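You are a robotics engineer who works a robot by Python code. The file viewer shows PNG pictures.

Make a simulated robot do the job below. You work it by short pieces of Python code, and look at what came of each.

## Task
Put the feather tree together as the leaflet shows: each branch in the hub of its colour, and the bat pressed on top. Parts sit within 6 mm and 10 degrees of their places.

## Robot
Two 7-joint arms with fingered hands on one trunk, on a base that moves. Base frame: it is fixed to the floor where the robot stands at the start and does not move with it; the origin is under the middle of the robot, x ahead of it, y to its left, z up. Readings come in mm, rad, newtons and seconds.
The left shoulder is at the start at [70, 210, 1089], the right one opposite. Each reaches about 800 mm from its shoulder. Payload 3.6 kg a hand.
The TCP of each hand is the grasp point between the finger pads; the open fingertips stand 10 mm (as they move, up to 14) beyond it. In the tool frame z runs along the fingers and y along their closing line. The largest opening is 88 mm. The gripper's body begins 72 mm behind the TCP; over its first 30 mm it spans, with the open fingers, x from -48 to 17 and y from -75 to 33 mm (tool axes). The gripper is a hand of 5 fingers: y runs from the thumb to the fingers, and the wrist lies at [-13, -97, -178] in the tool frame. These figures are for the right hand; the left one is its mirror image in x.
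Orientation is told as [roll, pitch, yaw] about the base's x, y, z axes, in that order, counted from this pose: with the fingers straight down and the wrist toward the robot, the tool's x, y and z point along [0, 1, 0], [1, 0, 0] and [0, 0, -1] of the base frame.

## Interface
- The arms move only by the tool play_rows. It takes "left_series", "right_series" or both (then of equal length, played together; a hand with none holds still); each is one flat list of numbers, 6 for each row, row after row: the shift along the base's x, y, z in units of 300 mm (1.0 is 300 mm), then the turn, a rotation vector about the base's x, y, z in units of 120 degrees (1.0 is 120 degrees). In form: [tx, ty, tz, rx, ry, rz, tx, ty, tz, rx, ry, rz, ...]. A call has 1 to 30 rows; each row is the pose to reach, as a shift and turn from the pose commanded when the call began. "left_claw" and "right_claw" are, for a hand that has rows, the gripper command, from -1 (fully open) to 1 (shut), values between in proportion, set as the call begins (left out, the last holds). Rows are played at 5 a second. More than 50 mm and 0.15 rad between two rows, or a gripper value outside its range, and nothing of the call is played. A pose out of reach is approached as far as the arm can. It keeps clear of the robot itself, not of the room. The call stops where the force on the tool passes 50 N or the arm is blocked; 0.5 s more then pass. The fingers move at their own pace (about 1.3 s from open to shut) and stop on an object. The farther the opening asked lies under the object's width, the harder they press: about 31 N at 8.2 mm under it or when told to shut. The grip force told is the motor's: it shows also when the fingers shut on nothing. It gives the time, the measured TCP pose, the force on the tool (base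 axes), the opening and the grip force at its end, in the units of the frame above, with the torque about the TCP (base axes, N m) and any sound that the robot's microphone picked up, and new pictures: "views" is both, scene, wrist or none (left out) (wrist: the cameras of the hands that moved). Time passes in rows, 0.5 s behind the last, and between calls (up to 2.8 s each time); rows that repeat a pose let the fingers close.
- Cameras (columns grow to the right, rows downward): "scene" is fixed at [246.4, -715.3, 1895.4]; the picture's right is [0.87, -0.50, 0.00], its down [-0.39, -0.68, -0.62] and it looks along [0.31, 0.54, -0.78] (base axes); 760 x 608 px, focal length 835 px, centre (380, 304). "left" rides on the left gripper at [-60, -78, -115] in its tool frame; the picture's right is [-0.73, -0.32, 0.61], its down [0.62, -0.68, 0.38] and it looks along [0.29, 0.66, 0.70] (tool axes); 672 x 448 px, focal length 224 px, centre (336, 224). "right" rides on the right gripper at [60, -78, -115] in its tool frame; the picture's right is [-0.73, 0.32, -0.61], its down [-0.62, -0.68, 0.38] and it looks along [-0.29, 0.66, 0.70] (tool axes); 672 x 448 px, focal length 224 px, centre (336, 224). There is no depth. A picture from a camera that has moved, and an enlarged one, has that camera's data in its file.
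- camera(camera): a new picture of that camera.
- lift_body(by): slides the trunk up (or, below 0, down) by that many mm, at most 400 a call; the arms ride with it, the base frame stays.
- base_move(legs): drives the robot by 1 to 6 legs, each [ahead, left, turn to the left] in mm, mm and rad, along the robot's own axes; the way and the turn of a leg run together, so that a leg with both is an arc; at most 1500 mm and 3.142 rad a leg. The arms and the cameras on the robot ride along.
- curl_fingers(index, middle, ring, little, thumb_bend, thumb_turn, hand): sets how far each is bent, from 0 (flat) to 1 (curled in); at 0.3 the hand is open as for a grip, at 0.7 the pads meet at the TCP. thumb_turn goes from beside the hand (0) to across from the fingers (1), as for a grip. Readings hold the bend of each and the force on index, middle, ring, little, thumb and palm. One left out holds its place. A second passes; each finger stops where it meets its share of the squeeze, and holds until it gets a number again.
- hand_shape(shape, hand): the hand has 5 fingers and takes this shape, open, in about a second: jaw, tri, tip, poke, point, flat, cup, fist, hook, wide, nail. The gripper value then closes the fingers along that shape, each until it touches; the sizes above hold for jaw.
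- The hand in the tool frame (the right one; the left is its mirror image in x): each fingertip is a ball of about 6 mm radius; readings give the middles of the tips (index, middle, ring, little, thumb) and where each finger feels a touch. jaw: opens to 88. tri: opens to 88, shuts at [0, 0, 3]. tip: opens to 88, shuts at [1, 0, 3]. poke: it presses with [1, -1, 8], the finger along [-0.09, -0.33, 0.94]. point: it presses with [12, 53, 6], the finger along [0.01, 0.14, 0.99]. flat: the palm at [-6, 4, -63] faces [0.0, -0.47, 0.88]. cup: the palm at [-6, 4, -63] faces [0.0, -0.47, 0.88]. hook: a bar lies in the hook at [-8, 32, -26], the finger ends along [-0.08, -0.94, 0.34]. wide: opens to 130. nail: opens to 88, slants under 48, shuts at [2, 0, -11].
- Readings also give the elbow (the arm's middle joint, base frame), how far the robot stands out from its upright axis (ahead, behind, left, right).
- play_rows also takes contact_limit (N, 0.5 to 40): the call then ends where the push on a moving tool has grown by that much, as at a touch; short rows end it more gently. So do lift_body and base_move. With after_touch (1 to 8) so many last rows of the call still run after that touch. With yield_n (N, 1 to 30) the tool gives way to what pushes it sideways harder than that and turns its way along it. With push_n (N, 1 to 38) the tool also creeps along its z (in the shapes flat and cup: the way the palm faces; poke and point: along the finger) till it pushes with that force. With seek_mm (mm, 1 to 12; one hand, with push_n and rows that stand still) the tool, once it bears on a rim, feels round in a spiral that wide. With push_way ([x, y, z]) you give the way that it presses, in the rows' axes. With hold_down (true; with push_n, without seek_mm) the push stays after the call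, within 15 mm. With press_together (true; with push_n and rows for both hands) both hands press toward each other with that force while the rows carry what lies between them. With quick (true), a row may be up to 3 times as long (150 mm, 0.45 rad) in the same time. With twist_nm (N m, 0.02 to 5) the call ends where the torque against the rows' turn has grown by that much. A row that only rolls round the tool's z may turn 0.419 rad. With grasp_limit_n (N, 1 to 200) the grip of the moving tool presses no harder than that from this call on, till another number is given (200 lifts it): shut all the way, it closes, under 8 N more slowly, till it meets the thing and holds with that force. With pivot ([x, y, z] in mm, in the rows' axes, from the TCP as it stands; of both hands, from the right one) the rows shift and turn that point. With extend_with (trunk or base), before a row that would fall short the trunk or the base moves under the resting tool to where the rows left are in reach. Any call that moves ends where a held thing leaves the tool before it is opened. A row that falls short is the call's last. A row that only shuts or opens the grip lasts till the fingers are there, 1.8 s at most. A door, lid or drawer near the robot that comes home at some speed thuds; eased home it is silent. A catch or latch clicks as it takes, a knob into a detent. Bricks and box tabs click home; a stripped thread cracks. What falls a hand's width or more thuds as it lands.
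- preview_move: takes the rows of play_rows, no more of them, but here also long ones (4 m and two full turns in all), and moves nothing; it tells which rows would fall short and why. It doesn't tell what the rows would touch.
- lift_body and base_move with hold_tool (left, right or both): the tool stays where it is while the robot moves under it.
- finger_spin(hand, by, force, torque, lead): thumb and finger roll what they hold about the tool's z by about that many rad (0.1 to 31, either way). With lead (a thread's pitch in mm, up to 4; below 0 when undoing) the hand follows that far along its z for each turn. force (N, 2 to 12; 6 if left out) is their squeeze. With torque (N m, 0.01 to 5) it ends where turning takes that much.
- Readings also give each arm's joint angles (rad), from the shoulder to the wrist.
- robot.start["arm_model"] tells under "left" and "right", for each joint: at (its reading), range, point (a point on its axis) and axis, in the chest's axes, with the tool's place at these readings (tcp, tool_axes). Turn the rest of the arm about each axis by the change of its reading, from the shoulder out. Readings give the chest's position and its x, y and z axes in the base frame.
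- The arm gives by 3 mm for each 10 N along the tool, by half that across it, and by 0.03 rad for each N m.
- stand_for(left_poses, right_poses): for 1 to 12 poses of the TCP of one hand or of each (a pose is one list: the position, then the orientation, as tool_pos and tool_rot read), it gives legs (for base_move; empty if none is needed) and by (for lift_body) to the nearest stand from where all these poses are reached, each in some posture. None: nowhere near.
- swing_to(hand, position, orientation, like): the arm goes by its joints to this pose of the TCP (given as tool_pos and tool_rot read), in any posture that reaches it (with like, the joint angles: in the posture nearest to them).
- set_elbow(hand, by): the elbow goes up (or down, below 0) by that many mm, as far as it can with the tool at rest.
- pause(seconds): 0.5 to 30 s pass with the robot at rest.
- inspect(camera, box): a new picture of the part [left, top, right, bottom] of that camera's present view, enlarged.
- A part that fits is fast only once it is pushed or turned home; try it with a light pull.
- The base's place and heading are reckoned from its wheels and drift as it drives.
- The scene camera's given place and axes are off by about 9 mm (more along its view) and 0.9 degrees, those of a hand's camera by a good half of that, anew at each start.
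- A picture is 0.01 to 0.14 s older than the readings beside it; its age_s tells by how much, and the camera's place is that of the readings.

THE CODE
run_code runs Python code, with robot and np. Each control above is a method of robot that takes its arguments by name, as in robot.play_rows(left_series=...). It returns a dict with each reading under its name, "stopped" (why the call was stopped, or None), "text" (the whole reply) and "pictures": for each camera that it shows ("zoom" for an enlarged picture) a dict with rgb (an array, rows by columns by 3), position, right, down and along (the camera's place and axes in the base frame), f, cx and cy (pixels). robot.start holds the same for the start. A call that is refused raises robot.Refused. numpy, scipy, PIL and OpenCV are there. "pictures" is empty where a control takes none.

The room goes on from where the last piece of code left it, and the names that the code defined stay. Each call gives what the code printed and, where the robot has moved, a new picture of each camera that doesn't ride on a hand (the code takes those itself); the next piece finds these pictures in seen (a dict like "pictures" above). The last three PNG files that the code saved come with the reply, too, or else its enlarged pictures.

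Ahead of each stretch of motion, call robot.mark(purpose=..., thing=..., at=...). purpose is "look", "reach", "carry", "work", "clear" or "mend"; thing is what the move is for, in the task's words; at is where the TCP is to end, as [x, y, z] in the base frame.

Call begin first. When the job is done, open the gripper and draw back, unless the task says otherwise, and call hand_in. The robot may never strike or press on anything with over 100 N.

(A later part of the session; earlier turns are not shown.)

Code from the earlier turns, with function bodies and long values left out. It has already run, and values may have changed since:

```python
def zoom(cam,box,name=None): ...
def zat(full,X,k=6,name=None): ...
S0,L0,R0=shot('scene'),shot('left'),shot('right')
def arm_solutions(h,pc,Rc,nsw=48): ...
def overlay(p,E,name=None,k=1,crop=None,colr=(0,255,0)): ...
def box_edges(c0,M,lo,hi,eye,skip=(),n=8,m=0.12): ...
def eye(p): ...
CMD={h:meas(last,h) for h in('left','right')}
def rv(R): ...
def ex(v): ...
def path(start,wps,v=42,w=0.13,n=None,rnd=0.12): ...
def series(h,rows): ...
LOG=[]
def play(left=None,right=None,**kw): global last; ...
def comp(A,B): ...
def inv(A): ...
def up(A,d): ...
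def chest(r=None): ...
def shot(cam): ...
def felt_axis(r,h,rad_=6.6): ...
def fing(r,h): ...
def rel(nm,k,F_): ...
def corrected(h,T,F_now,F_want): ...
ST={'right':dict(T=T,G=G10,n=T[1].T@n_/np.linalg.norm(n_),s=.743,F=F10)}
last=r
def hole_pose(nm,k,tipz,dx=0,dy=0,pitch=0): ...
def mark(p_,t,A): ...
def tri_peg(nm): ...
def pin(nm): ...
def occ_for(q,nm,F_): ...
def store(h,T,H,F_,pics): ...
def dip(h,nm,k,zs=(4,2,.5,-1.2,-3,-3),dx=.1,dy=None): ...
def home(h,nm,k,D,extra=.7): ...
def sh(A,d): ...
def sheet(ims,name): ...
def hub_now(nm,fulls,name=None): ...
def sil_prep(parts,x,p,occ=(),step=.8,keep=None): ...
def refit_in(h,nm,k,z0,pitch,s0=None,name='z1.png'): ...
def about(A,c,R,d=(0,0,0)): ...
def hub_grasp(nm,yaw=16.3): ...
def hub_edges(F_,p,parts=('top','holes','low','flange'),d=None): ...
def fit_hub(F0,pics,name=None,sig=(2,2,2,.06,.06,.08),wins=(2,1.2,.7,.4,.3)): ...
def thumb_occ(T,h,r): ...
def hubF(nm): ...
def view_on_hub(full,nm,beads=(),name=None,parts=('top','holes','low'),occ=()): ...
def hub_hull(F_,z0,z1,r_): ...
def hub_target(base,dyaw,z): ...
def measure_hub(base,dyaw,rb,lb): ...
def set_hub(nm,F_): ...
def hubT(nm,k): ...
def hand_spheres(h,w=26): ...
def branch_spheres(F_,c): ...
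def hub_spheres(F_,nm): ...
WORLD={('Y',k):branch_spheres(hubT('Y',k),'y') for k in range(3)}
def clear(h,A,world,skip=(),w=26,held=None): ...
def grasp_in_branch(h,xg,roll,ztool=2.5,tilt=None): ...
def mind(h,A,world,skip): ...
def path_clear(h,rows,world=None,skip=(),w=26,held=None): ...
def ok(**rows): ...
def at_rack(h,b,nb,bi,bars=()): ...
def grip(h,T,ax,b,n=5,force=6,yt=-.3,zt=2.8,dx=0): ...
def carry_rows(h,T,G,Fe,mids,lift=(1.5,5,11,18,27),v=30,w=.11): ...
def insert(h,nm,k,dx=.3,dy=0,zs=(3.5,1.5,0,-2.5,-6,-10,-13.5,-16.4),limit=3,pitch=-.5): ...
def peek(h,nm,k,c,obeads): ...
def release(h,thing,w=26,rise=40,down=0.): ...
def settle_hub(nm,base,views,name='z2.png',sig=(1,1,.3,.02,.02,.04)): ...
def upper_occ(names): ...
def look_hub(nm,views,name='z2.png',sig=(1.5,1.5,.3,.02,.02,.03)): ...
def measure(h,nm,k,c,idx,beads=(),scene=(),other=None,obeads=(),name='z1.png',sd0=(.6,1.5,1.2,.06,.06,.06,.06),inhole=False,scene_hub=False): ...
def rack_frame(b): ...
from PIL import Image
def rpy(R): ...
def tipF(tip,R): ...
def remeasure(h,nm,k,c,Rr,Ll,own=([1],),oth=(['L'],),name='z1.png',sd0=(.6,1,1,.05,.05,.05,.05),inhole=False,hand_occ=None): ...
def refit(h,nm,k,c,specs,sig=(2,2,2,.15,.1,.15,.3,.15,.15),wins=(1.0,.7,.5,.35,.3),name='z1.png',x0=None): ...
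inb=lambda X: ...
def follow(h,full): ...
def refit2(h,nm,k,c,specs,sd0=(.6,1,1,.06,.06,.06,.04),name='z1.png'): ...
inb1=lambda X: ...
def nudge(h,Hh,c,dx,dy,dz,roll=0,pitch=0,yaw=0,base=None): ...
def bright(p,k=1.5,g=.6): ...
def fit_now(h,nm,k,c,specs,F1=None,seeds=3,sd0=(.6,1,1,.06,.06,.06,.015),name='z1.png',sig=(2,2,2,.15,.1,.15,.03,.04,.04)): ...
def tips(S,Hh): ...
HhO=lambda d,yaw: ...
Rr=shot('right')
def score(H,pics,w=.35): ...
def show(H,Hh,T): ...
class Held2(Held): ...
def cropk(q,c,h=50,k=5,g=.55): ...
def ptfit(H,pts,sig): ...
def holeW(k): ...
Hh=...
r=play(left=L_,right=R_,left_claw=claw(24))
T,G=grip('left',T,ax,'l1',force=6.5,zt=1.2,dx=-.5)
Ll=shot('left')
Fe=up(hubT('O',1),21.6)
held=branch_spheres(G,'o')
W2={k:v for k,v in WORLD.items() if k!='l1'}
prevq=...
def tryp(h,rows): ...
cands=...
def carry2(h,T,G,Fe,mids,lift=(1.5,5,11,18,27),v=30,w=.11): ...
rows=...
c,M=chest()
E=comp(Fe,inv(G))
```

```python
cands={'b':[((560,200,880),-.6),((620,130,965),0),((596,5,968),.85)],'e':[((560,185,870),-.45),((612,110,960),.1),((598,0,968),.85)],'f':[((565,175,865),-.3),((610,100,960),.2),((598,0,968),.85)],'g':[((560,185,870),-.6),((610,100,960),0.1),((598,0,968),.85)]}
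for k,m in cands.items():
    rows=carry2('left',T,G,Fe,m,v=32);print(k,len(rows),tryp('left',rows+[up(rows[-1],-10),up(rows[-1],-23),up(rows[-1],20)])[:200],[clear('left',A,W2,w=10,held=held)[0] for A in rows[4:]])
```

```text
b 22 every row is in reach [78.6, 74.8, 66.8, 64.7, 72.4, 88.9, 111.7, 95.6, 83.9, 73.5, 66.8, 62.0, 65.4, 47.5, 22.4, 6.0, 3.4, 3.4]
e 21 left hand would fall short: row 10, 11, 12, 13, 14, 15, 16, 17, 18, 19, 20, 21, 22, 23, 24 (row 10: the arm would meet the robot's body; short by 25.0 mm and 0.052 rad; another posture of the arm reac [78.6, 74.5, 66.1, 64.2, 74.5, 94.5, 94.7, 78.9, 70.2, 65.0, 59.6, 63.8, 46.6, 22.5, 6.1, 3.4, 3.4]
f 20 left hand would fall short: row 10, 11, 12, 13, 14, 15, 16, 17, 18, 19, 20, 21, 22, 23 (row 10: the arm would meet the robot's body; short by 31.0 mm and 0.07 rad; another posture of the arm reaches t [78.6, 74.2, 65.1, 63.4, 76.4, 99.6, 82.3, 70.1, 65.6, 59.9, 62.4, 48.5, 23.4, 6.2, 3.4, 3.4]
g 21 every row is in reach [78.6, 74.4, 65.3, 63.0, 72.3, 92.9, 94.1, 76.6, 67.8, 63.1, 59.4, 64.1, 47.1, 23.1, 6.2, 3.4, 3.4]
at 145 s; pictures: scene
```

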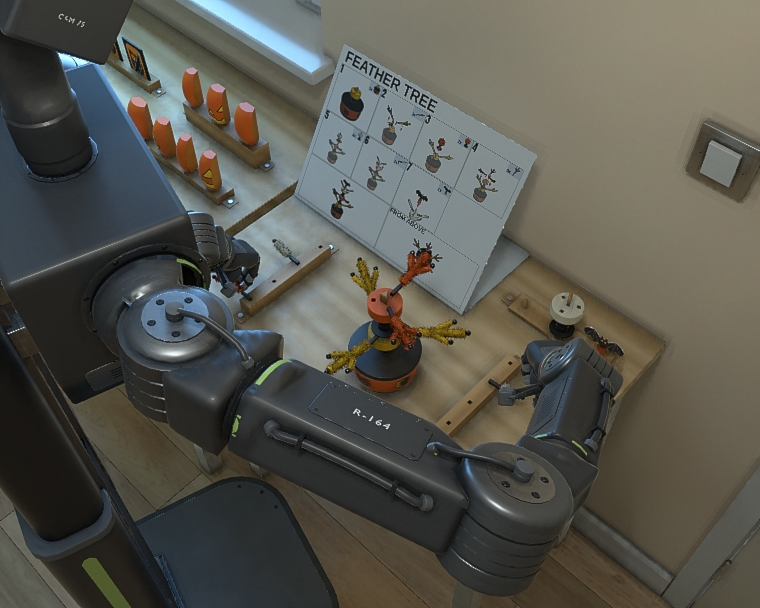

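```python
rows=carry2('left',T,G,Fe,[((560,200,880),-.6),((620,130,968),0),((602,-8,973),.87)],v=30)
print(len(rows),[clear('left',A,W2,w=10,held=held)[0] for A in rows[4:]]);ok(left=rows)
mark('carry','orange branch',up(rows[-1],-21.6))
r=play(left=rows);fing(r,'left');print(r['left_elbow']);assert not r['stopped'];WORLD.pop('l1');LB=[('l3',0)]
Rr=shot('right');Ll=shot('left')
look_hub('O',[(Ll,()),(Rr,[('r1',0)])])
follow('left',Ll);rel('O',1,ST['left']['F']);print('tool-cmd',ST['left']['T'][0]-CMD['left'][0])
Hh=hubT('O',1);bright(zat(Ll,Hh[0]+Hh[1]@[25,0,15],k=3)).save('a.png');bright(zat(Rr,Hh[0]+Hh[1]@[15,0,15])).save('b.png')
```

```text
22 [78.6, 74.8, 66.9, 64.7, 71.6, 87.7, 110.4, 98.3, 87.0, 76.8, 68.4, 64.1, 67.2, 46.8, 23.9, 6.9, 3.4, 3.4]
every row is in reach
left rows 22 miss [ 3.07 -1.5  -1.09] [-0.21  0.24  0.03] F [0.1, 0.5, 0.3] T [-0.02, 0.02, 0.03] w 3.2 6.1 q [1.812, -0.058, -2.239, 1.885, 1.607, -1.395, 2.663]
t 150.8 stopped None chest z 1289.3 ["left joints allow a turn about the tool's z of: [1.92, -1.047]"]
left tips [[-6.8, 6.4, 4.2], [7.3, 7.1, 3.0], [0.2, -9.2, 3.5]] ff [3.4, 1.7, 0.1, 0.0, 5.1, 0.1] touch [[-7.7, 3.5, 1.8], [9.3, 4.3, 2.0], None, None, [0.0, -6.5, 1.3]]
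[602.3, 119.4, 1347.7]
view left [ 0.23 -0.1  -0.14] [-0.01 -0.   -0.  ] inl 48 of 76 beads 0
view right [-1.01 -0.2  -0.21] [-0.01  0.    0.07] inl 45 of 107 beads 1
left 117/184 med 0.07; right 55/184 med 0.20
d [-0.16  0.29 -0.1 ] [-0.44 -0.48 -0.06] +- [0.04 0.06 0.07] [0.14 0.16 0.16]
O on Y [-0.01  0.17 69.81] [-0.24 -0.06  1.52]
origin [-2.93  1.87 20.95] tip [-2.72  2.02  4.75] rot [ 0.53 -0.75  0.1 ]
tool-cmd [ 2.11 -1.74 -1.36]
at 151 s; pictures: scene, z2.png, a.png, b.png
```

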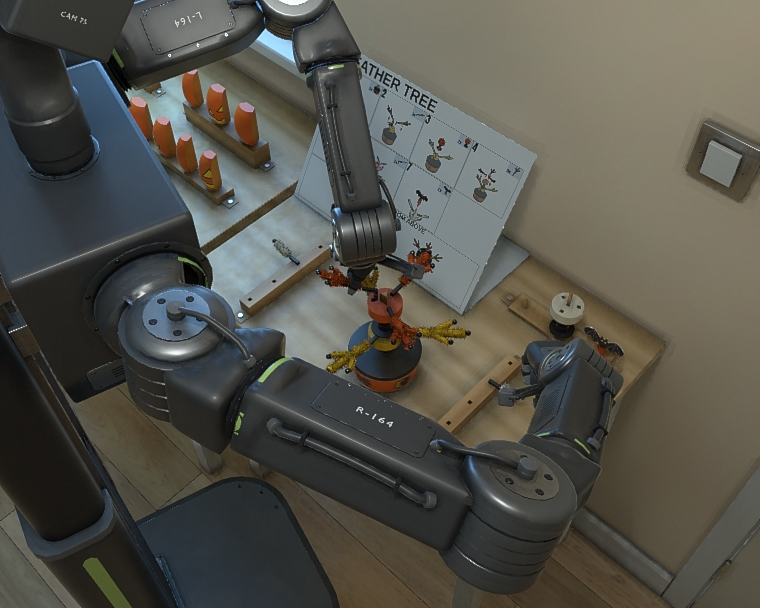

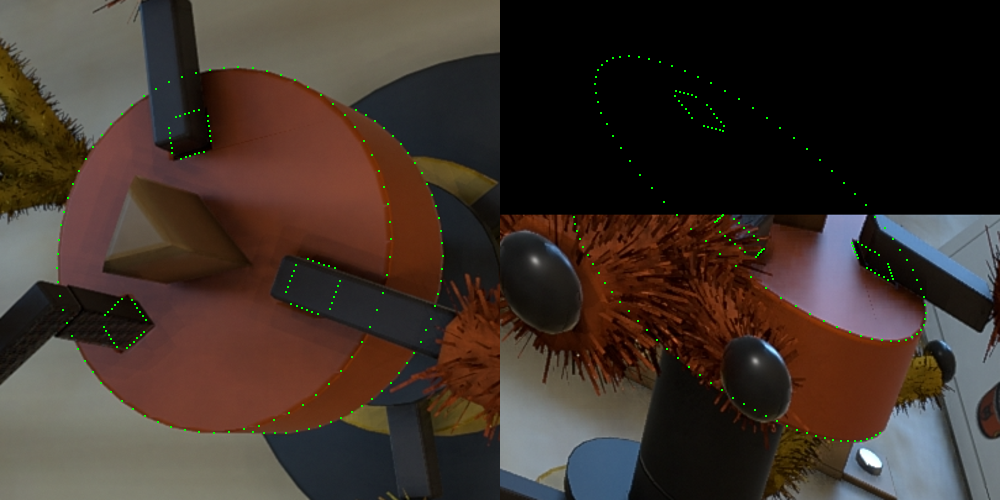

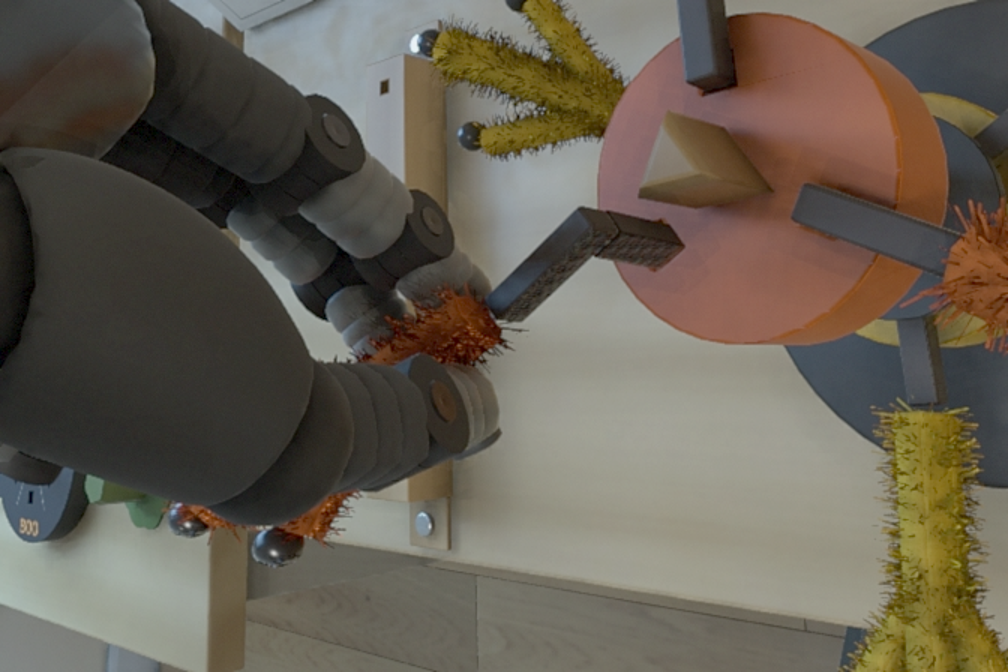

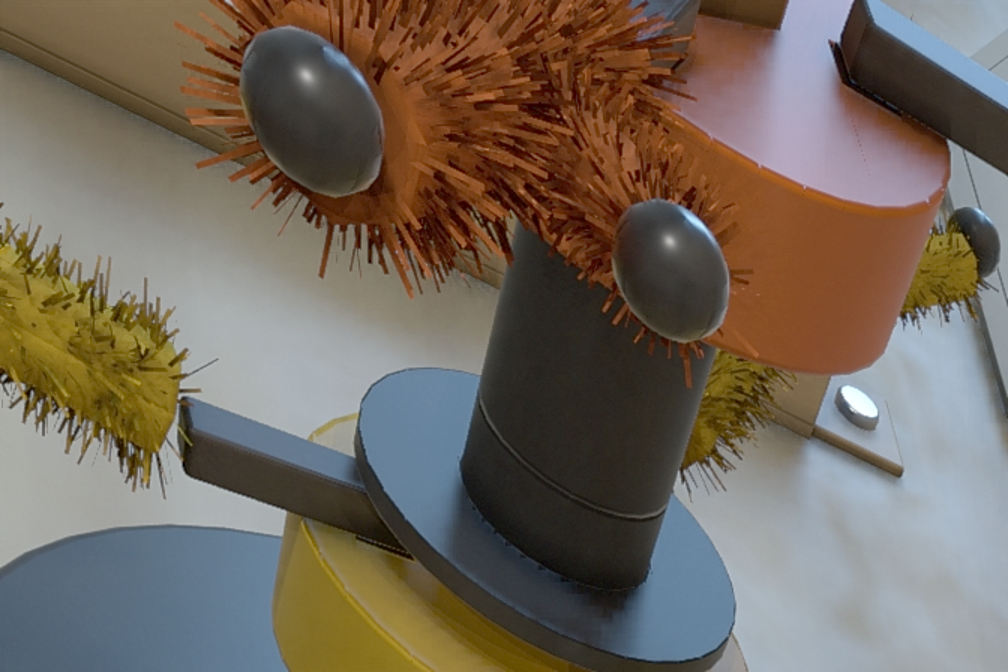

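```python
look_hub('O',[(Ll,()),(S0,None)])
follow('left',Ll);rel('O',1,ST['left']['F'])
Hh=hubT('O',1);bright(zat(S0,Hh[0]+Hh[1]@[25,0,15])).save('a.png')
D=fit_now('left','O',1,'o',[(Ll,['L'],{}),(Ll,[2],{}),(S0,['L'],{})],seeds=3,sd0=(.6,1.2,1.2,.06,.06,.06,.06),sig=(2,2,2,.15,.1,.15,.2,.04,.04));tips(ST['left'],hubT('O',1))
```

```text
view left [ 0.25 -0.11 -0.11] [ 0. -0. -0.] inl 49 of 76 beads 0
left 109/184 med 0.07; scene 107/184 med 0.12
d [0.17 0.1  0.15] [-0.73  0.7  -0.19] +- [0.04 0.05 0.09] [0.17 0.14 0.13]
O on Y [ 0.15  0.28 69.96] [-0.97  0.63  1.33]
origin [-3.06  2.46 20.87] tip [-2.77  2.33  4.68] rot [-0.45 -1.03  0.3 ]
coarse [-0.58 -0.37  0.49] [-0.32  5.08 -5.98] -0.08 score 0.9
left 79/118 med 0.05; left 16/28 med 0.09; scene 110/130 med 0.05
d [-1.75  1.76  3.41] [ 0.11  2.14 -2.41] s 0.653 [ 0.08 -0.09] +- [0.06 0.19 0.15] [0.8  0.37 0.44] [0.02 0.02 0.02]
origin [-4.88  4.24 24.24] tip [-5.2   4.15  8.04] rot [-0.32  1.1  -2.12]
coarse [-0.56 -0.39  0.48] [-0.27  5.16 -6.04] -0.07 score 0.9
left 79/118 med 0.05; left 17/28 med 0.10; scene 110/130 med 0.05
d [-1.75  1.76  3.41] [ 0.14  2.14 -2.41] s 0.653 [ 0.08 -0.09] +- [0.06 0.19 0.15] [0.8  0.37 0.44] [0.02 0.02 0.02]
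origin [-4.89  4.24 24.24] tip [-5.2   4.16  8.04] rot [-0.29  1.1  -2.12]
coarse [-0.57 -0.36  0.5 ] [-0.29  5.12 -5.99] -0.08 score 0.9
left 79/118 med 0.05; left 16/28 med 0.09; scene 110/130 med 0.05
d [-1.75  1.76  3.41] [ 0.11  2.14 -2.41] s 0.653 [ 0.08 -0.09] +- [0.06 0.19 0.15] [0.8  0.37 0.44] [0.02 0.02 0.02]
origin [-4.88  4.24 24.24] tip [-5.2   4.15  8.04] rot [-0.32  1.1  -2.12]
scores [np.float64(2.24), np.float64(2.24), np.float64(2.24)]
left 80/118 med 0.05; left 17/28 med 0.09; scene 110/130 med 0.06
d [-1.75  1.76  3.4 ] [ 0.14  2.14 -2.41] s 0.652 [ 0.08 -0.09] +- [0.06 0.19 0.15] [0.8  0.37 0.44] [0.02 0.02 0.02]
origin [-4.88  4.24 24.23] tip [-5.2   4.16  8.04] rot [-0.29  1.11 -2.12]
axis [array([-6.73, -1.5 , -1.48]), array([ 0.43, -1.17, -1.38]), array([ 7.6 , -0.83, -1.28])]
phys [-5.2   4.16  8.04] drawn [-5.13  6.03  8.45] n in branch [ 0.01 -0.98 -0.22] s 0.652 AXP in tool [ 0.43 -1.17 -1.38]
at 151 s; pictures: z2.png, a.png, z1.png
```

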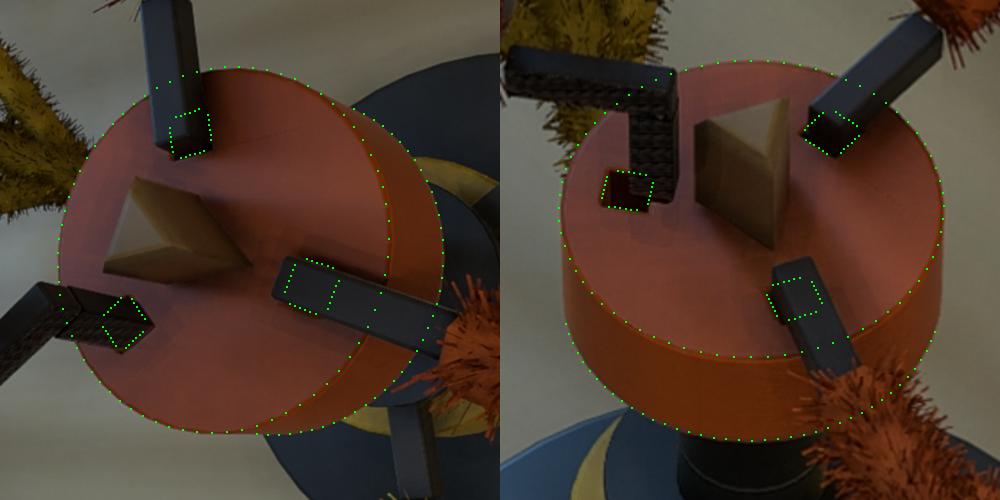

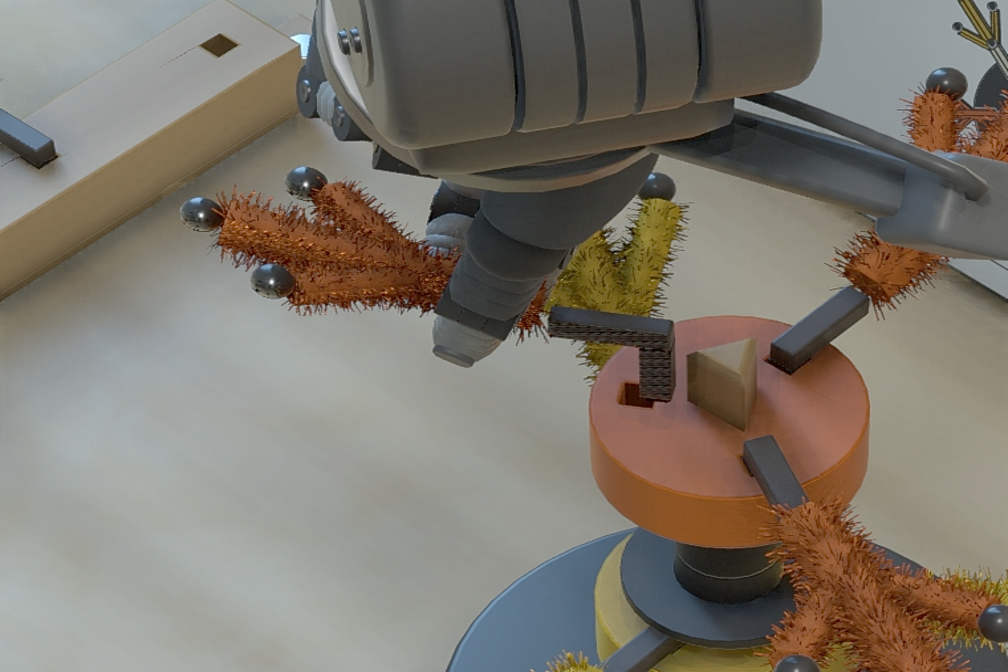

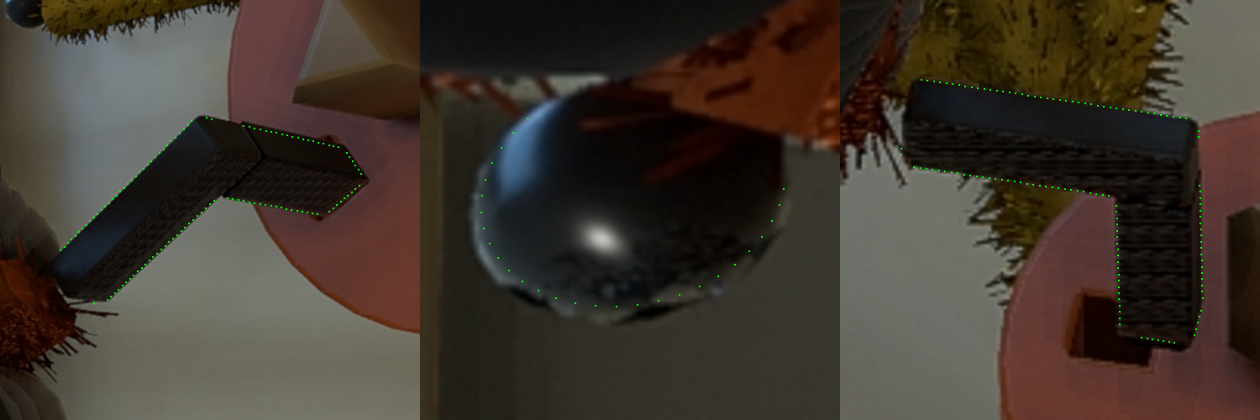

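```python
S5=dict(ST['left'])
ST['left']['n']=np.array([0,1.,0]);ST['left']['s']=.68
F1=ST['left']['F'];F1=(F1[0]+(F1[0]-eye(Ll))/np.linalg.norm(F1[0]-eye(Ll))*2,F1[1])
specs=[(Ll,['L'],{}),(Ll,[2],{}),(S0,['L'],{}),(S0,[0,1,2],{})]
D=fit_now('left','O',1,'o',specs,F1=F1,seeds=3,sd0=(.8,1.2,1.5,.06,.06,.06,.05),sig=(3,3,3,.15,.1,.15,.2,.06,.06));tips(ST['left'],hubT('O',1));print(ST['left']['n'],felt_axis(last,'left'))
```

```text
coarse [-1.17  0.31  0.76] [-6.82 -3.23 -0.81] -0.09 score 0.78
left 90/118 med 0.08; left 15/28 med 0.13; scene 107/131 med 0.07; scene 50/84 med 0.13
d [-0.97  0.71  1.3 ] [ 0.39 -0.42  0.09] s 0.666 [ 0.08 -0.12] +- [0.05 0.11 0.14] [0.67 0.33 0.15] [0.02 0.02 0.02]
origin [-4.95  4.09 23.98] tip [-5.14  4.12  7.78] rot [ 0.09  0.68 -2.04]
coarse [-1.23  0.56  1.04] [-7.6  -3.27 -1.07] -0.1 score 0.78
left 88/118 med 0.08; left 15/28 med 0.13; scene 107/131 med 0.07; scene 50/84 med 0.13
d [-0.97  0.71  1.3 ] [ 0.36 -0.43  0.09] s 0.667 [ 0.08 -0.12] +- [0.05 0.11 0.14] [0.67 0.33 0.15] [0.02 0.02 0.02]
origin [-4.95  4.08 23.98] tip [-5.14  4.1   7.78] rot [ 0.06  0.67 -2.04]
coarse [-1.12  0.15  0.6 ] [-6.51 -3.36 -0.58] -0.08 score 0.78
left 81/118 med 0.08; left 15/28 med 0.15; scene 107/129 med 0.07; scene 49/84 med 0.14
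d [-0.98  0.72  1.34] [-0.45 -0.63  0.03] s 0.656 [ 0.07 -0.11] +- [0.05 0.11 0.14] [0.69 0.33 0.15] [0.02 0.02 0.02]
origin [-4.96  4.1  24.02] tip [-5.1   3.89  7.82] rot [-0.76  0.49 -2.09]
scores [np.float64(2.93), np.float64(2.92), np.float64(2.77)]
left 88/118 med 0.08; left 15/28 med 0.13; scene 108/131 med 0.07; scene 51/84 med 0.13
d [-0.97  0.71  1.31] [ 0.34 -0.44  0.09] s 0.665 [ 0.08 -0.12] +- [0.05 0.11 0.14] [0.67 0.33 0.15] [0.02 0.02 0.02]
origin [-4.95  4.09 23.99] tip [-5.14  4.1   7.79] rot [ 0.03  0.66 -2.03]
axis [array([-6.87, -1.35, -1.48]), array([ 0.3 , -1.03, -1.44]), array([ 7.46, -0.7 , -1.39])]
phys [-5.14  4.1   7.79] drawn [-5.06  6.15  8.31] n in branch [ 0.   -0.97 -0.25] s 0.665 AXP in tool [ 0.3  -1.03 -1.44]
[-0.1   0.99  0.1 ] [ 0.4  -1.57 -2.09]
at 151 s; pictures: z1.png
```

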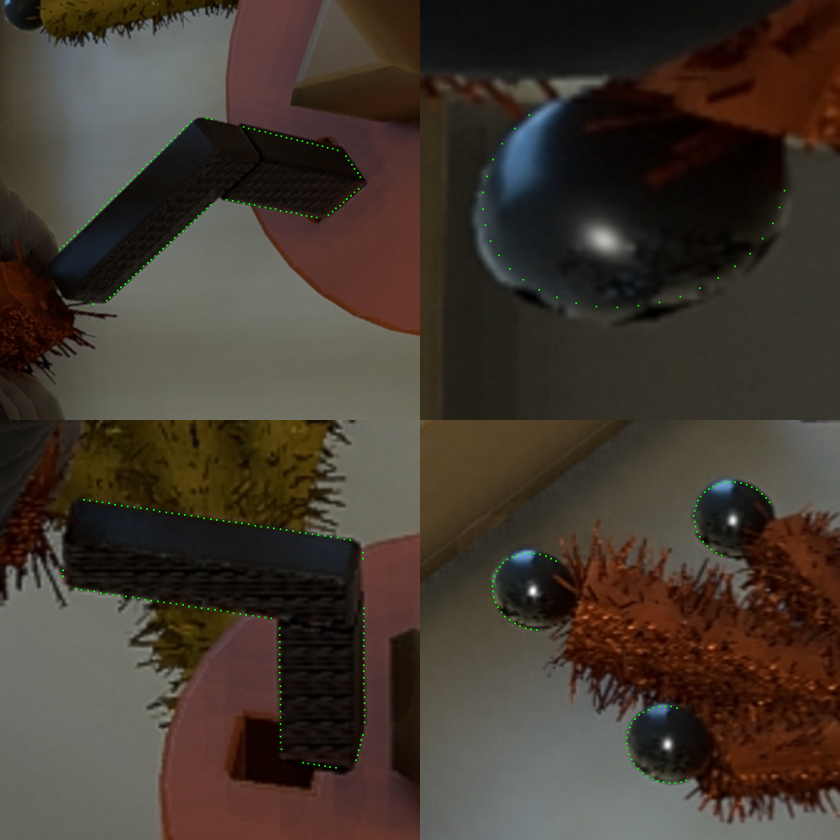

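```python
S=ST['left']
W_=[corrected('left',S['T'],S['F'],hole_pose('O',1,z,dx=dx,dy=dy,pitch=-.5)) for z,dx,dy in((5.5,-.3,-.2),(3.0,.4,-.9))]
rows=path(CMD['left'],W_,v=3.5,w=.03);rows+=[rows[-1]];print(len(rows));ok(left=rows+[up(rows[-1],-10),up(rows[-1],-20)])
r=play(left=rows,contact_limit=4);fing(r,'left');assert not r['stopped']
Ll=shot('left');look_hub('O',[(Ll,()),(S0,None)]);follow('left',Ll);rel('O',1,ST['left']['F']);print('tool-cmd',ST['left']['T'][0]-CMD['left'][0])
specs=[(Ll,['L'],{}),(Ll,[2],{}),(S0,['L'],{}),(S0,[0,1,2],{})]
D=fit_now('left','O',1,'o',specs,seeds=2,sd0=(.4,.6,.8,.03,.03,.03,.02),sig=(3,3,3,.15,.1,.15,.05,.03,.03));tips(ST['left'],hubT('O',1));print(ST['left']['n'],felt_axis(last,'left'))
```

```text
5
every row is in reach
left rows 5 miss [ 1.82 -0.23 -0.64] [0.06 0.1  0.08] F [-0.6, -0.3, 0.5] T [-0.01, -0.01, 0.04] w 3.4 6.5 q [1.799, -0.049, -2.25, 1.878, 1.625, -1.403, 2.672]
t 151.9 stopped None chest z 1289.3 ["left joints allow a turn about the tool's z of: [1.92, -0.873]"]
left tips [[-7.3, 7.5, 3.9], [7.3, 7.1, 3.0], [0.4, -10.0, 2.2]] ff [3.3, 1.9, 0.0, 0.0, 5.3, 0.1] touch [[-6.7, 3.7, 2.2], [8.2, 4.4, 1.4], None, None, [0.4, -5.1, 1.2]]
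view left [ 0.42  0.01 -0.03] [-0.   -0.01 -0.  ] inl 42 of 75 beads 0
left 127/184 med 0.08; scene 118/184 med 0.13
d [-0.11 -0.16  0.12] [ 0.09 -0.21 -0.05] +- [0.04 0.05 0.09] [0.18 0.16 0.13]
O on Y [ 0.04  0.12 70.08] [-0.88  0.42  1.28]
origin [ 1.09 -2.18 19.29] tip [ 1.26 -2.18  3.09] rot [ 0.   -0.58 -0.01]
tool-cmd [ 2.23 -0.45 -1.09]
coarse [-0.66 -0.12 -0.01] [0.79 0.3  1.63] 0.01 score 0.8
left 88/118 med 0.06; left 14/28 med 0.19; scene 103/131 med 0.07; scene 47/84 med 0.14
d [-0.42 -0.92  0.61] [-0.13 -0.01  1.54] s 0.653 [-0.02 -0.  ] +- [0.05 0.1  0.13] [0.61 0.26 0.14] [0.02 0.01 0.01]
origin [ 0.67 -3.1  19.9 ] tip [ 0.84 -3.14  3.7 ] rot [-0.14 -0.59  1.54]
coarse [-0.64 -0.16 -0.04] [0.79 0.22 1.73] 0.01 score 0.8
left 88/118 med 0.06; left 14/28 med 0.19; scene 103/131 med 0.07; scene 47/84 med 0.14
d [-0.42 -0.92  0.61] [-0.13 -0.01  1.54] s 0.653 [-0.02 -0.  ] +- [0.05 0.1  0.13] [0.61 0.26 0.14] [0.02 0.01 0.01]
origin [ 0.67 -3.1  19.9 ] tip [ 0.84 -3.14  3.7 ] rot [-0.14 -0.59  1.54]
scores [np.float64(2.89), np.float64(2.89)]
left 88/118 med 0.06; left 14/28 med 0.19; scene 103/131 med 0.07; scene 47/84 med 0.14
d [-0.42 -0.92  0.61] [-0.13 -0.01  1.54] s 0.653 [-0.02 -0.  ] +- [0.05 0.1  0.13] [0.61 0.26 0.14] [0.02 0.01 0.01]
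origin [ 0.67 -3.1  19.9 ] tip [ 0.84 -3.14  3.7 ] rot [-0.14 -0.59  1.54]
axis [array([-7.14, -1.24, -2.21]), array([ 0.04, -1.11, -2.14]), array([ 7.21, -0.97, -2.07])]
phys [ 0.84 -3.14  3.7 ] drawn [ 0.79 -0.88  4.28] n in branch [-0.01 -0.97 -0.25] s 0.653 AXP in tool [ 0.04 -1.11 -2.14]
[-0.09  0.99  0.1 ] [ 0.57 -0.22 -0.67]
at 152 s; pictures: scene, z2.png, z1.png
```

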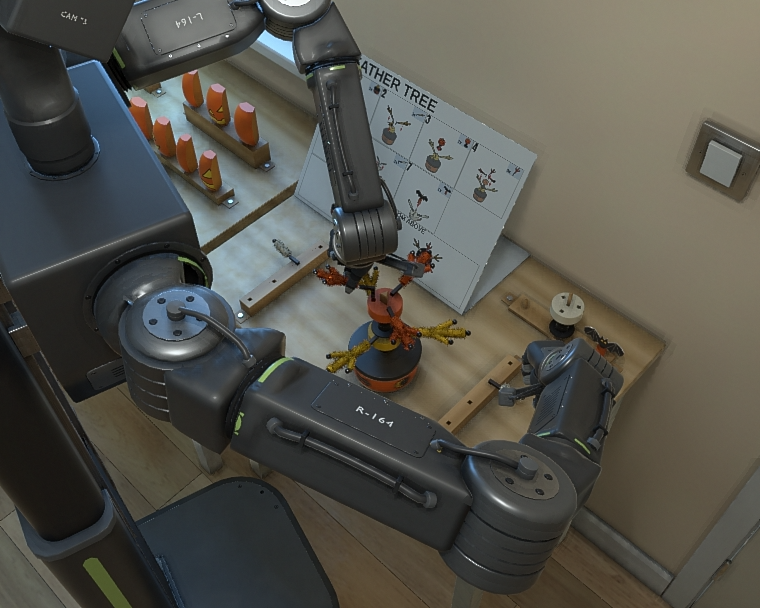

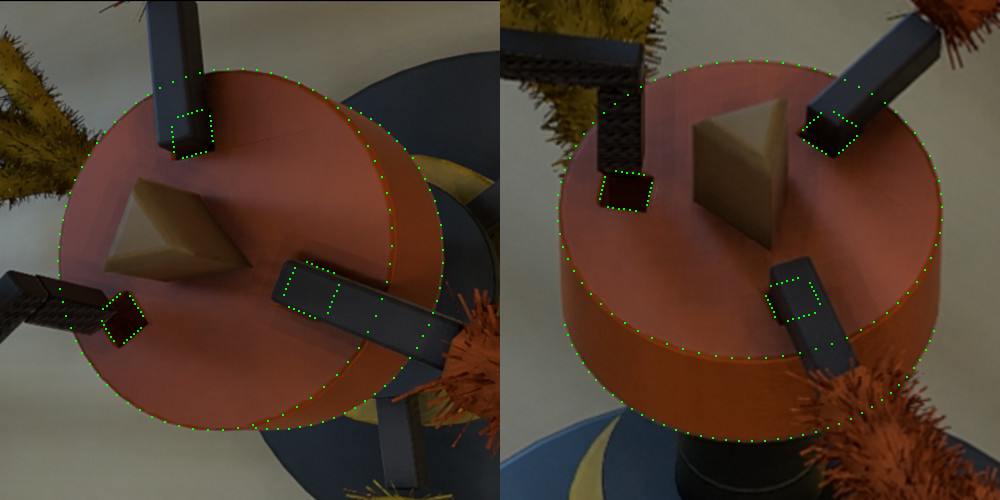

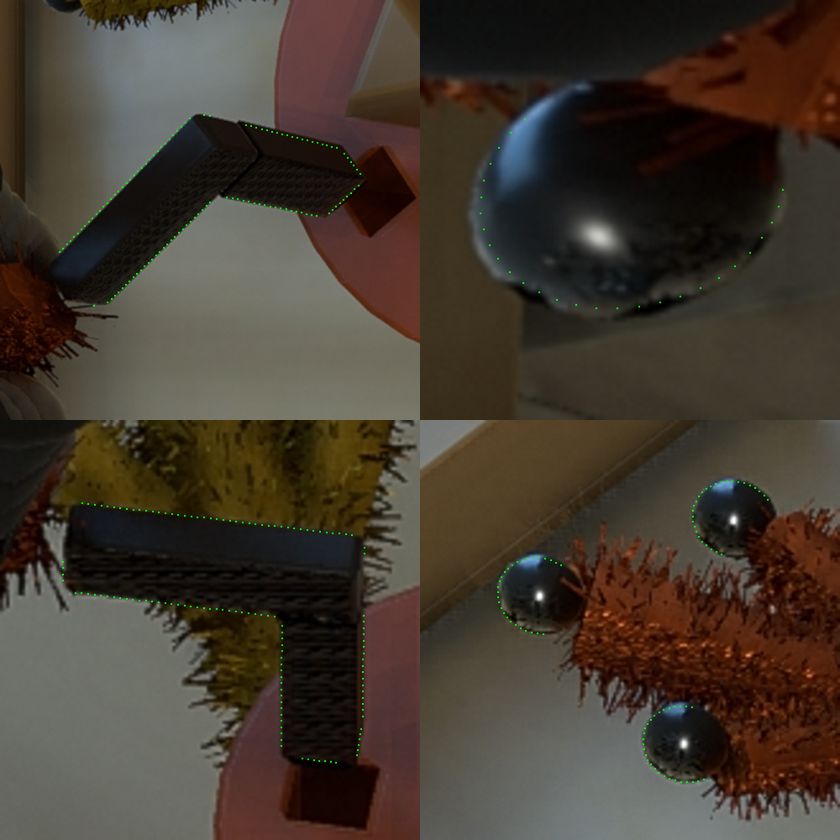

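```python
S=ST['left']
seq=[(.6,-2.3,2.6),(.4,-1.6,1.2),(.4,-1.3,0),(.6,-.9,-1),(.8,-.5,-2),(.7,-.4,-3),(.5,-.5,-4)]
rows=[corrected('left',S['T'],S['F'],hole_pose('O',1,z,dx=dx,dy=dy,pitch=-.5)) for dx,dy,z in seq]
r=play(left=rows,contact_limit=3);fing(r,'left')
Ll=shot('left');look_hub('O',[(Ll,()),(S0,None)]);follow('left',Ll);rel('O',1,ST['left']['F']);print('tool-cmd',ST['left']['T'][0]-CMD['left'][0])
specs=[(Ll,['L'],dict(z=(-10,9))),(Ll,[2],{}),(S0,['L'],dict(z=(-10,9))),(S0,[0,1,2],{})]
D=fit_now('left','O',1,'o',specs,seeds=2,sd0=(.6,1,1.2,.05,.06,.05,.03),sig=(3,3,3,.15,.1,.15,.05,.03,.03));tips(ST['left'],hubT('O',1));print(ST['left']['n'],felt_axis(last,'left'))
```

```text
left rows 7 miss [ 1.4   1.8  -0.62] [ 0.03 -0.17  0.17] F [0.2, 0.5, -0.5] T [0.02, 0.0, -0.03] w 3.4 6.6 q [1.765, -0.047, -2.248, 1.876, 1.578, -1.414, 2.676]
t 153.8 stopped None chest z 1292.6 ["left joints allow a turn about the tool's z of: [1.92, -0.873]"]
left tips [[-7.3, 7.5, 3.9], [7.3, 7.1, 3.0], [0.4, -10.0, 2.2]] ff [3.2, 2.0, 0.0, 0.1, 5.1, 0.0] touch [[-6.5, 4.5, 2.4], [8.4, 4.9, 1.3], None, None, [0.2, -4.3, 1.6]]
view left [ 0.32 -1.13 -0.49] [-0.03 -0.01 -0.  ] inl 41 of 75 beads 0
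left 111/184 med 0.13; scene 105/184 med 0.14
d [-0.28  0.76  0.1 ] [-0.99 -0.02 -0.57] +- [0.05 0.06 0.1 ] [0.17 0.16 0.15]
O on Y [-0.25  0.88 70.17] [-1.87  0.39  0.71]
origin [ 0.24 -0.45 12.51] tip [ 0.56 -0.64 -3.69] rot [-0.69 -1.13  0.66]
tool-cmd [ 1.73  0.34 -1.1 ]
coarse [ 0.06 -0.12  0.04] [-1.04  2.77  0.08] -0.01 score 0.89
left 72/96 med 0.12; left 20/28 med 0.10; scene 90/110 med 0.11; scene 48/84 med 0.17
d [-0.13 -0.25  1.71] [-2.01  2.08  0.02] s 0.618 [-0.01  0.01] +- [0.06 0.13 0.18] [0.84 0.38 0.17] [0.02 0.02 0.02]
origin [ 0.08 -0.68 14.22] tip [-0.18 -1.45 -1.96] rot [-2.71  0.93  0.65]
coarse [ 0.06 -0.13  0.02] [-1.01  2.75  0.11] -0.01 score 0.89
left 72/96 med 0.12; left 20/28 med 0.10; scene 90/110 med 0.11; scene 48/84 med 0.17
d [-0.13 -0.25  1.71] [-2.01  2.08  0.02] s 0.618 [-0.01  0.01] +- [0.06 0.13 0.18] [0.84 0.38 0.17] [0.02 0.02 0.02]
origin [ 0.08 -0.68 14.22] tip [-0.18 -1.45 -1.96] rot [-2.71  0.93  0.65]
scores [np.float64(3.07), np.float64(3.07)]
left 72/96 med 0.13; left 21/28 med 0.12; scene 89/110 med 0.11; scene 48/84 med 0.17
d [-0.13 -0.25  1.71] [-2.05  2.1  -0.01] s 0.616 [-0.01  0.01] +- [0.06 0.13 0.18] [0.83 0.38 0.17] [0.02 0.02 0.02]
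origin [ 0.08 -0.68 14.22] tip [-0.19 -1.46 -1.96] rot [-2.75  0.96  0.62]
axis [array([-6.8 , -1.35, -2.91]), array([ 0.36, -1.23, -2.57]), array([ 7.52, -1.11, -2.23])]
phys [-0.19 -1.46 -1.96] drawn [-0.24  1.03 -1.37] n in branch [ 0.01 -0.96 -0.27] s 0.616 AXP in tool [ 0.36 -1.23 -2.57]
[-0.07  0.99  0.1 ] [ 0.58  0.7  -0.37]
at 154 s; pictures: scene, z2.png, z1.png
```

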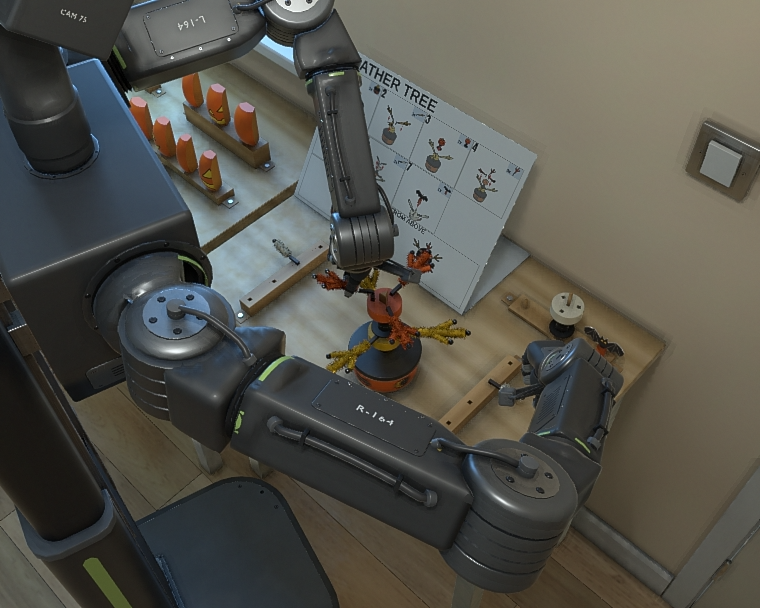

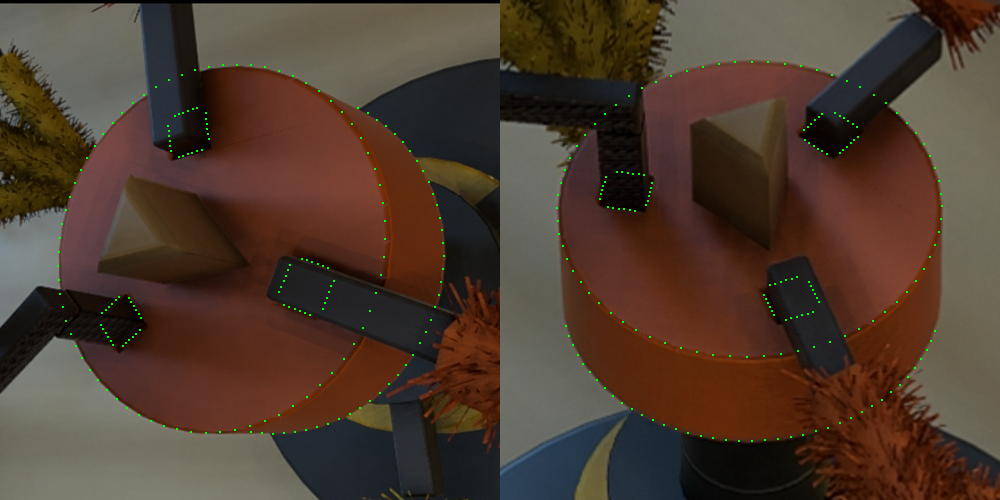

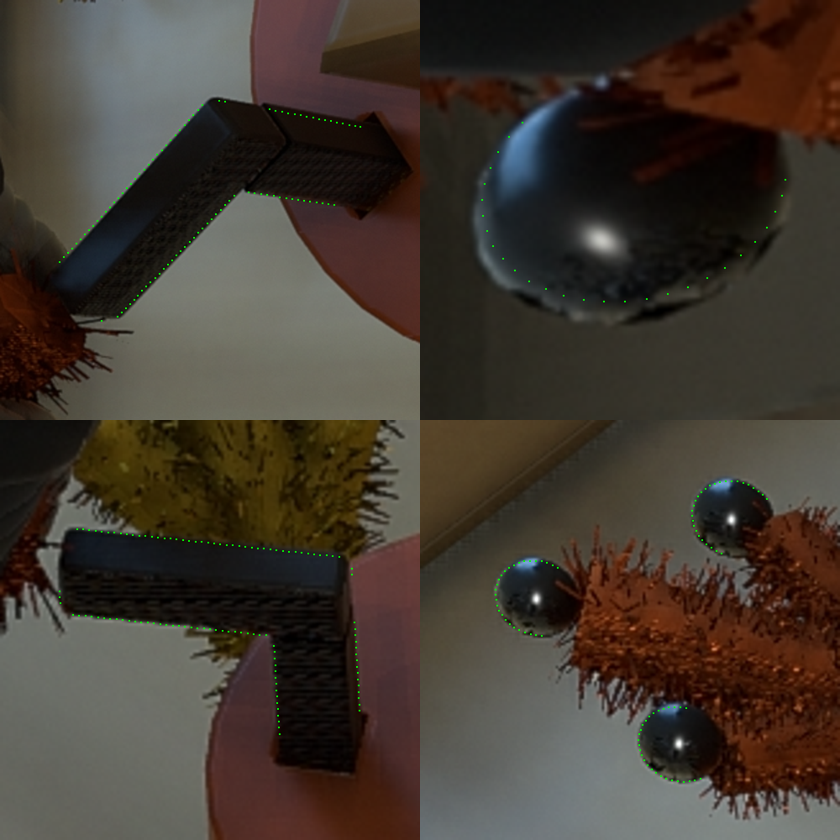

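```python
qo=S['pics'][0];qb=S['pics'][1];S6=dict(ST['left'])
def rezoom(full,q):
    k=q['f']/full['f'];l=(full['cx']*k-q['cx'])/k;t=(full['cy']*k-q['cy'])/k
    return zoom(full['cam'],[round(l),round(t),round(l+672/k),round(t+448/k)],None)
qn=rezoom(Ll,qo);print(qo['f'],qn['f'],qo['cx'],qn['cx'],qo['cy'],qn['cy'])
def blend(a,b):
    g=lambda p:(255*(p['rgb'].mean(2)/255.)**.55);A,B=g(a),g(b);return Image.fromarray(np.stack([A,B,B],-1).astype('uint8'))
blend(qo,qn).resize((1344,896),Image.BICUBIC).save('a.png')
blend(qb,rezoom(Ll,qb)).save('b.png')
```

```text
1341.6 1341.6 156.0 156.0 122.0 122.0
at 154 s; pictures: a.png, b.png
```

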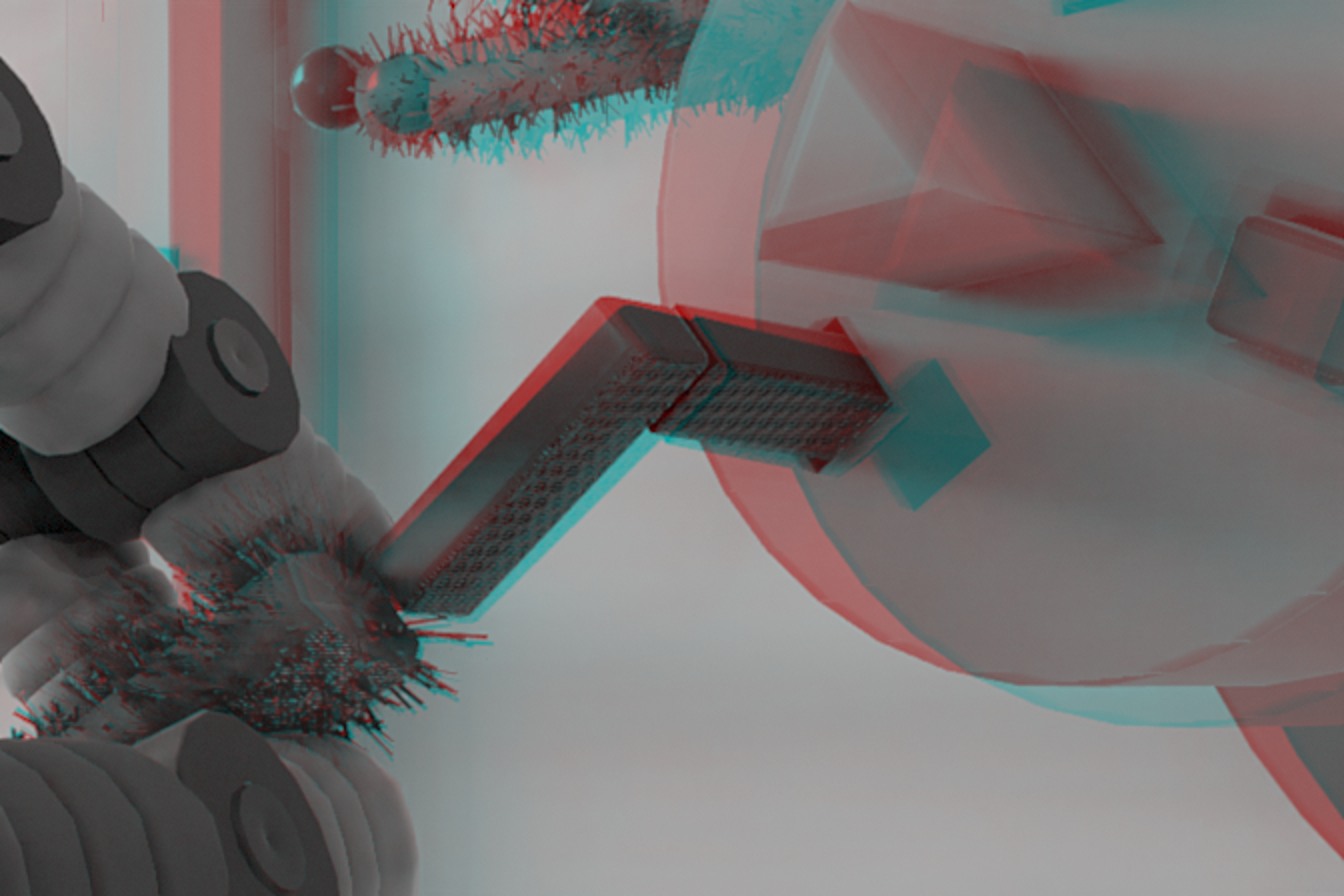

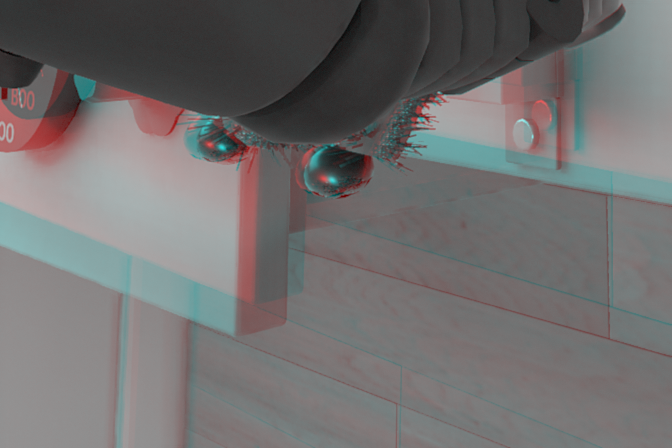

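```python
Hh=hubT('O',1);ctip=Hh[0]-(S6['T'][0]-CMD['left'][0])
steps=[(-.3,0,-1.2,.4,-.4),(-.6,.1,-3.2,.8,-.8),(-.7,.2,-6,1,-1),(-.7,.3,-9,1,-1),(-.7,.3,-11.5,1,-1),(-.7,.3,-13.4,1,-1)]
rows=[nudge('left',Hh,ctip,*s) for s in steps];ok(left=rows)
r=play(left=rows,contact_limit=4);fing(r,'left')
Ll=shot('left');look_hub('O',[(Ll,()),(S0,None)]);follow('left',Ll);rel('O',1,ST['left']['F']);print('tool-cmd',ST['left']['T'][0]-CMD['left'][0])
def seatview(views,nm,k,name='z1.png'):
    Hh=hubT(nm,k);ims=[]
    for f_ in views:
        q=zat(f_,Hh[0]+Hh[1]@[8,0,3]);im=overlay(q,box_edges(Hh[0],Hh[1],[-2.93,-2.93,0],[20,2.93,5.85],eye(q),m=0),crop=1.8);ims.append(Image.fromarray((255*(np.asarray(im)/255.)**.55).astype('uint8')))
    sheet(ims,name)
seatview([Ll,S0],'O',1)
```

```text
every row is in reach
left rows 6 miss [ 1.6   0.77 -0.51] [-0.11 -0.11  0.23] F [0.1, 0.8, 0.5] T [0.01, 0.01, 0.0] w 4.2 6.5 q [1.73, -0.049, -2.258, 1.834, 1.574, -1.401, 2.641]
t 155.3 stopped None chest z 1292.6 ["left joints allow a turn about the tool's z of: [1.92, -0.873]"]
left tips [[-7.3, 7.5, 3.9], [7.3, 7.1, 3.0], [0.7, -8.4, 1.8]] ff [3.1, 1.7, 0.1, 0.1, 4.9, 0.0] touch [[-6.7, 4.7, 1.3], [8.5, 5.2, 2.6], None, None, [0.0, -5.2, 1.5]]
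view left [ 0.64 -0.69 -0.32] [-0.02 -0.02 -0.01] inl 47 of 77 beads 0
left 115/184 med 0.10; scene 91/184 med 0.16
d [ 0.31 -1.    0.18] [ 0.9   0.23 -0.28] +- [0.04 0.06 0.09] [0.15 0.15 0.17]
O on Y [ 0.07 -0.11 70.38] [-0.97  0.62  0.42]
origin [-0.39 -1.1   1.18] tip [ -0.64  -1.48 -15.02] rot [-1.34  0.91  0.93]
tool-cmd [ 2.36  0.24 -0.31]
at 155 s; pictures: scene, z2.png, z1.png
```

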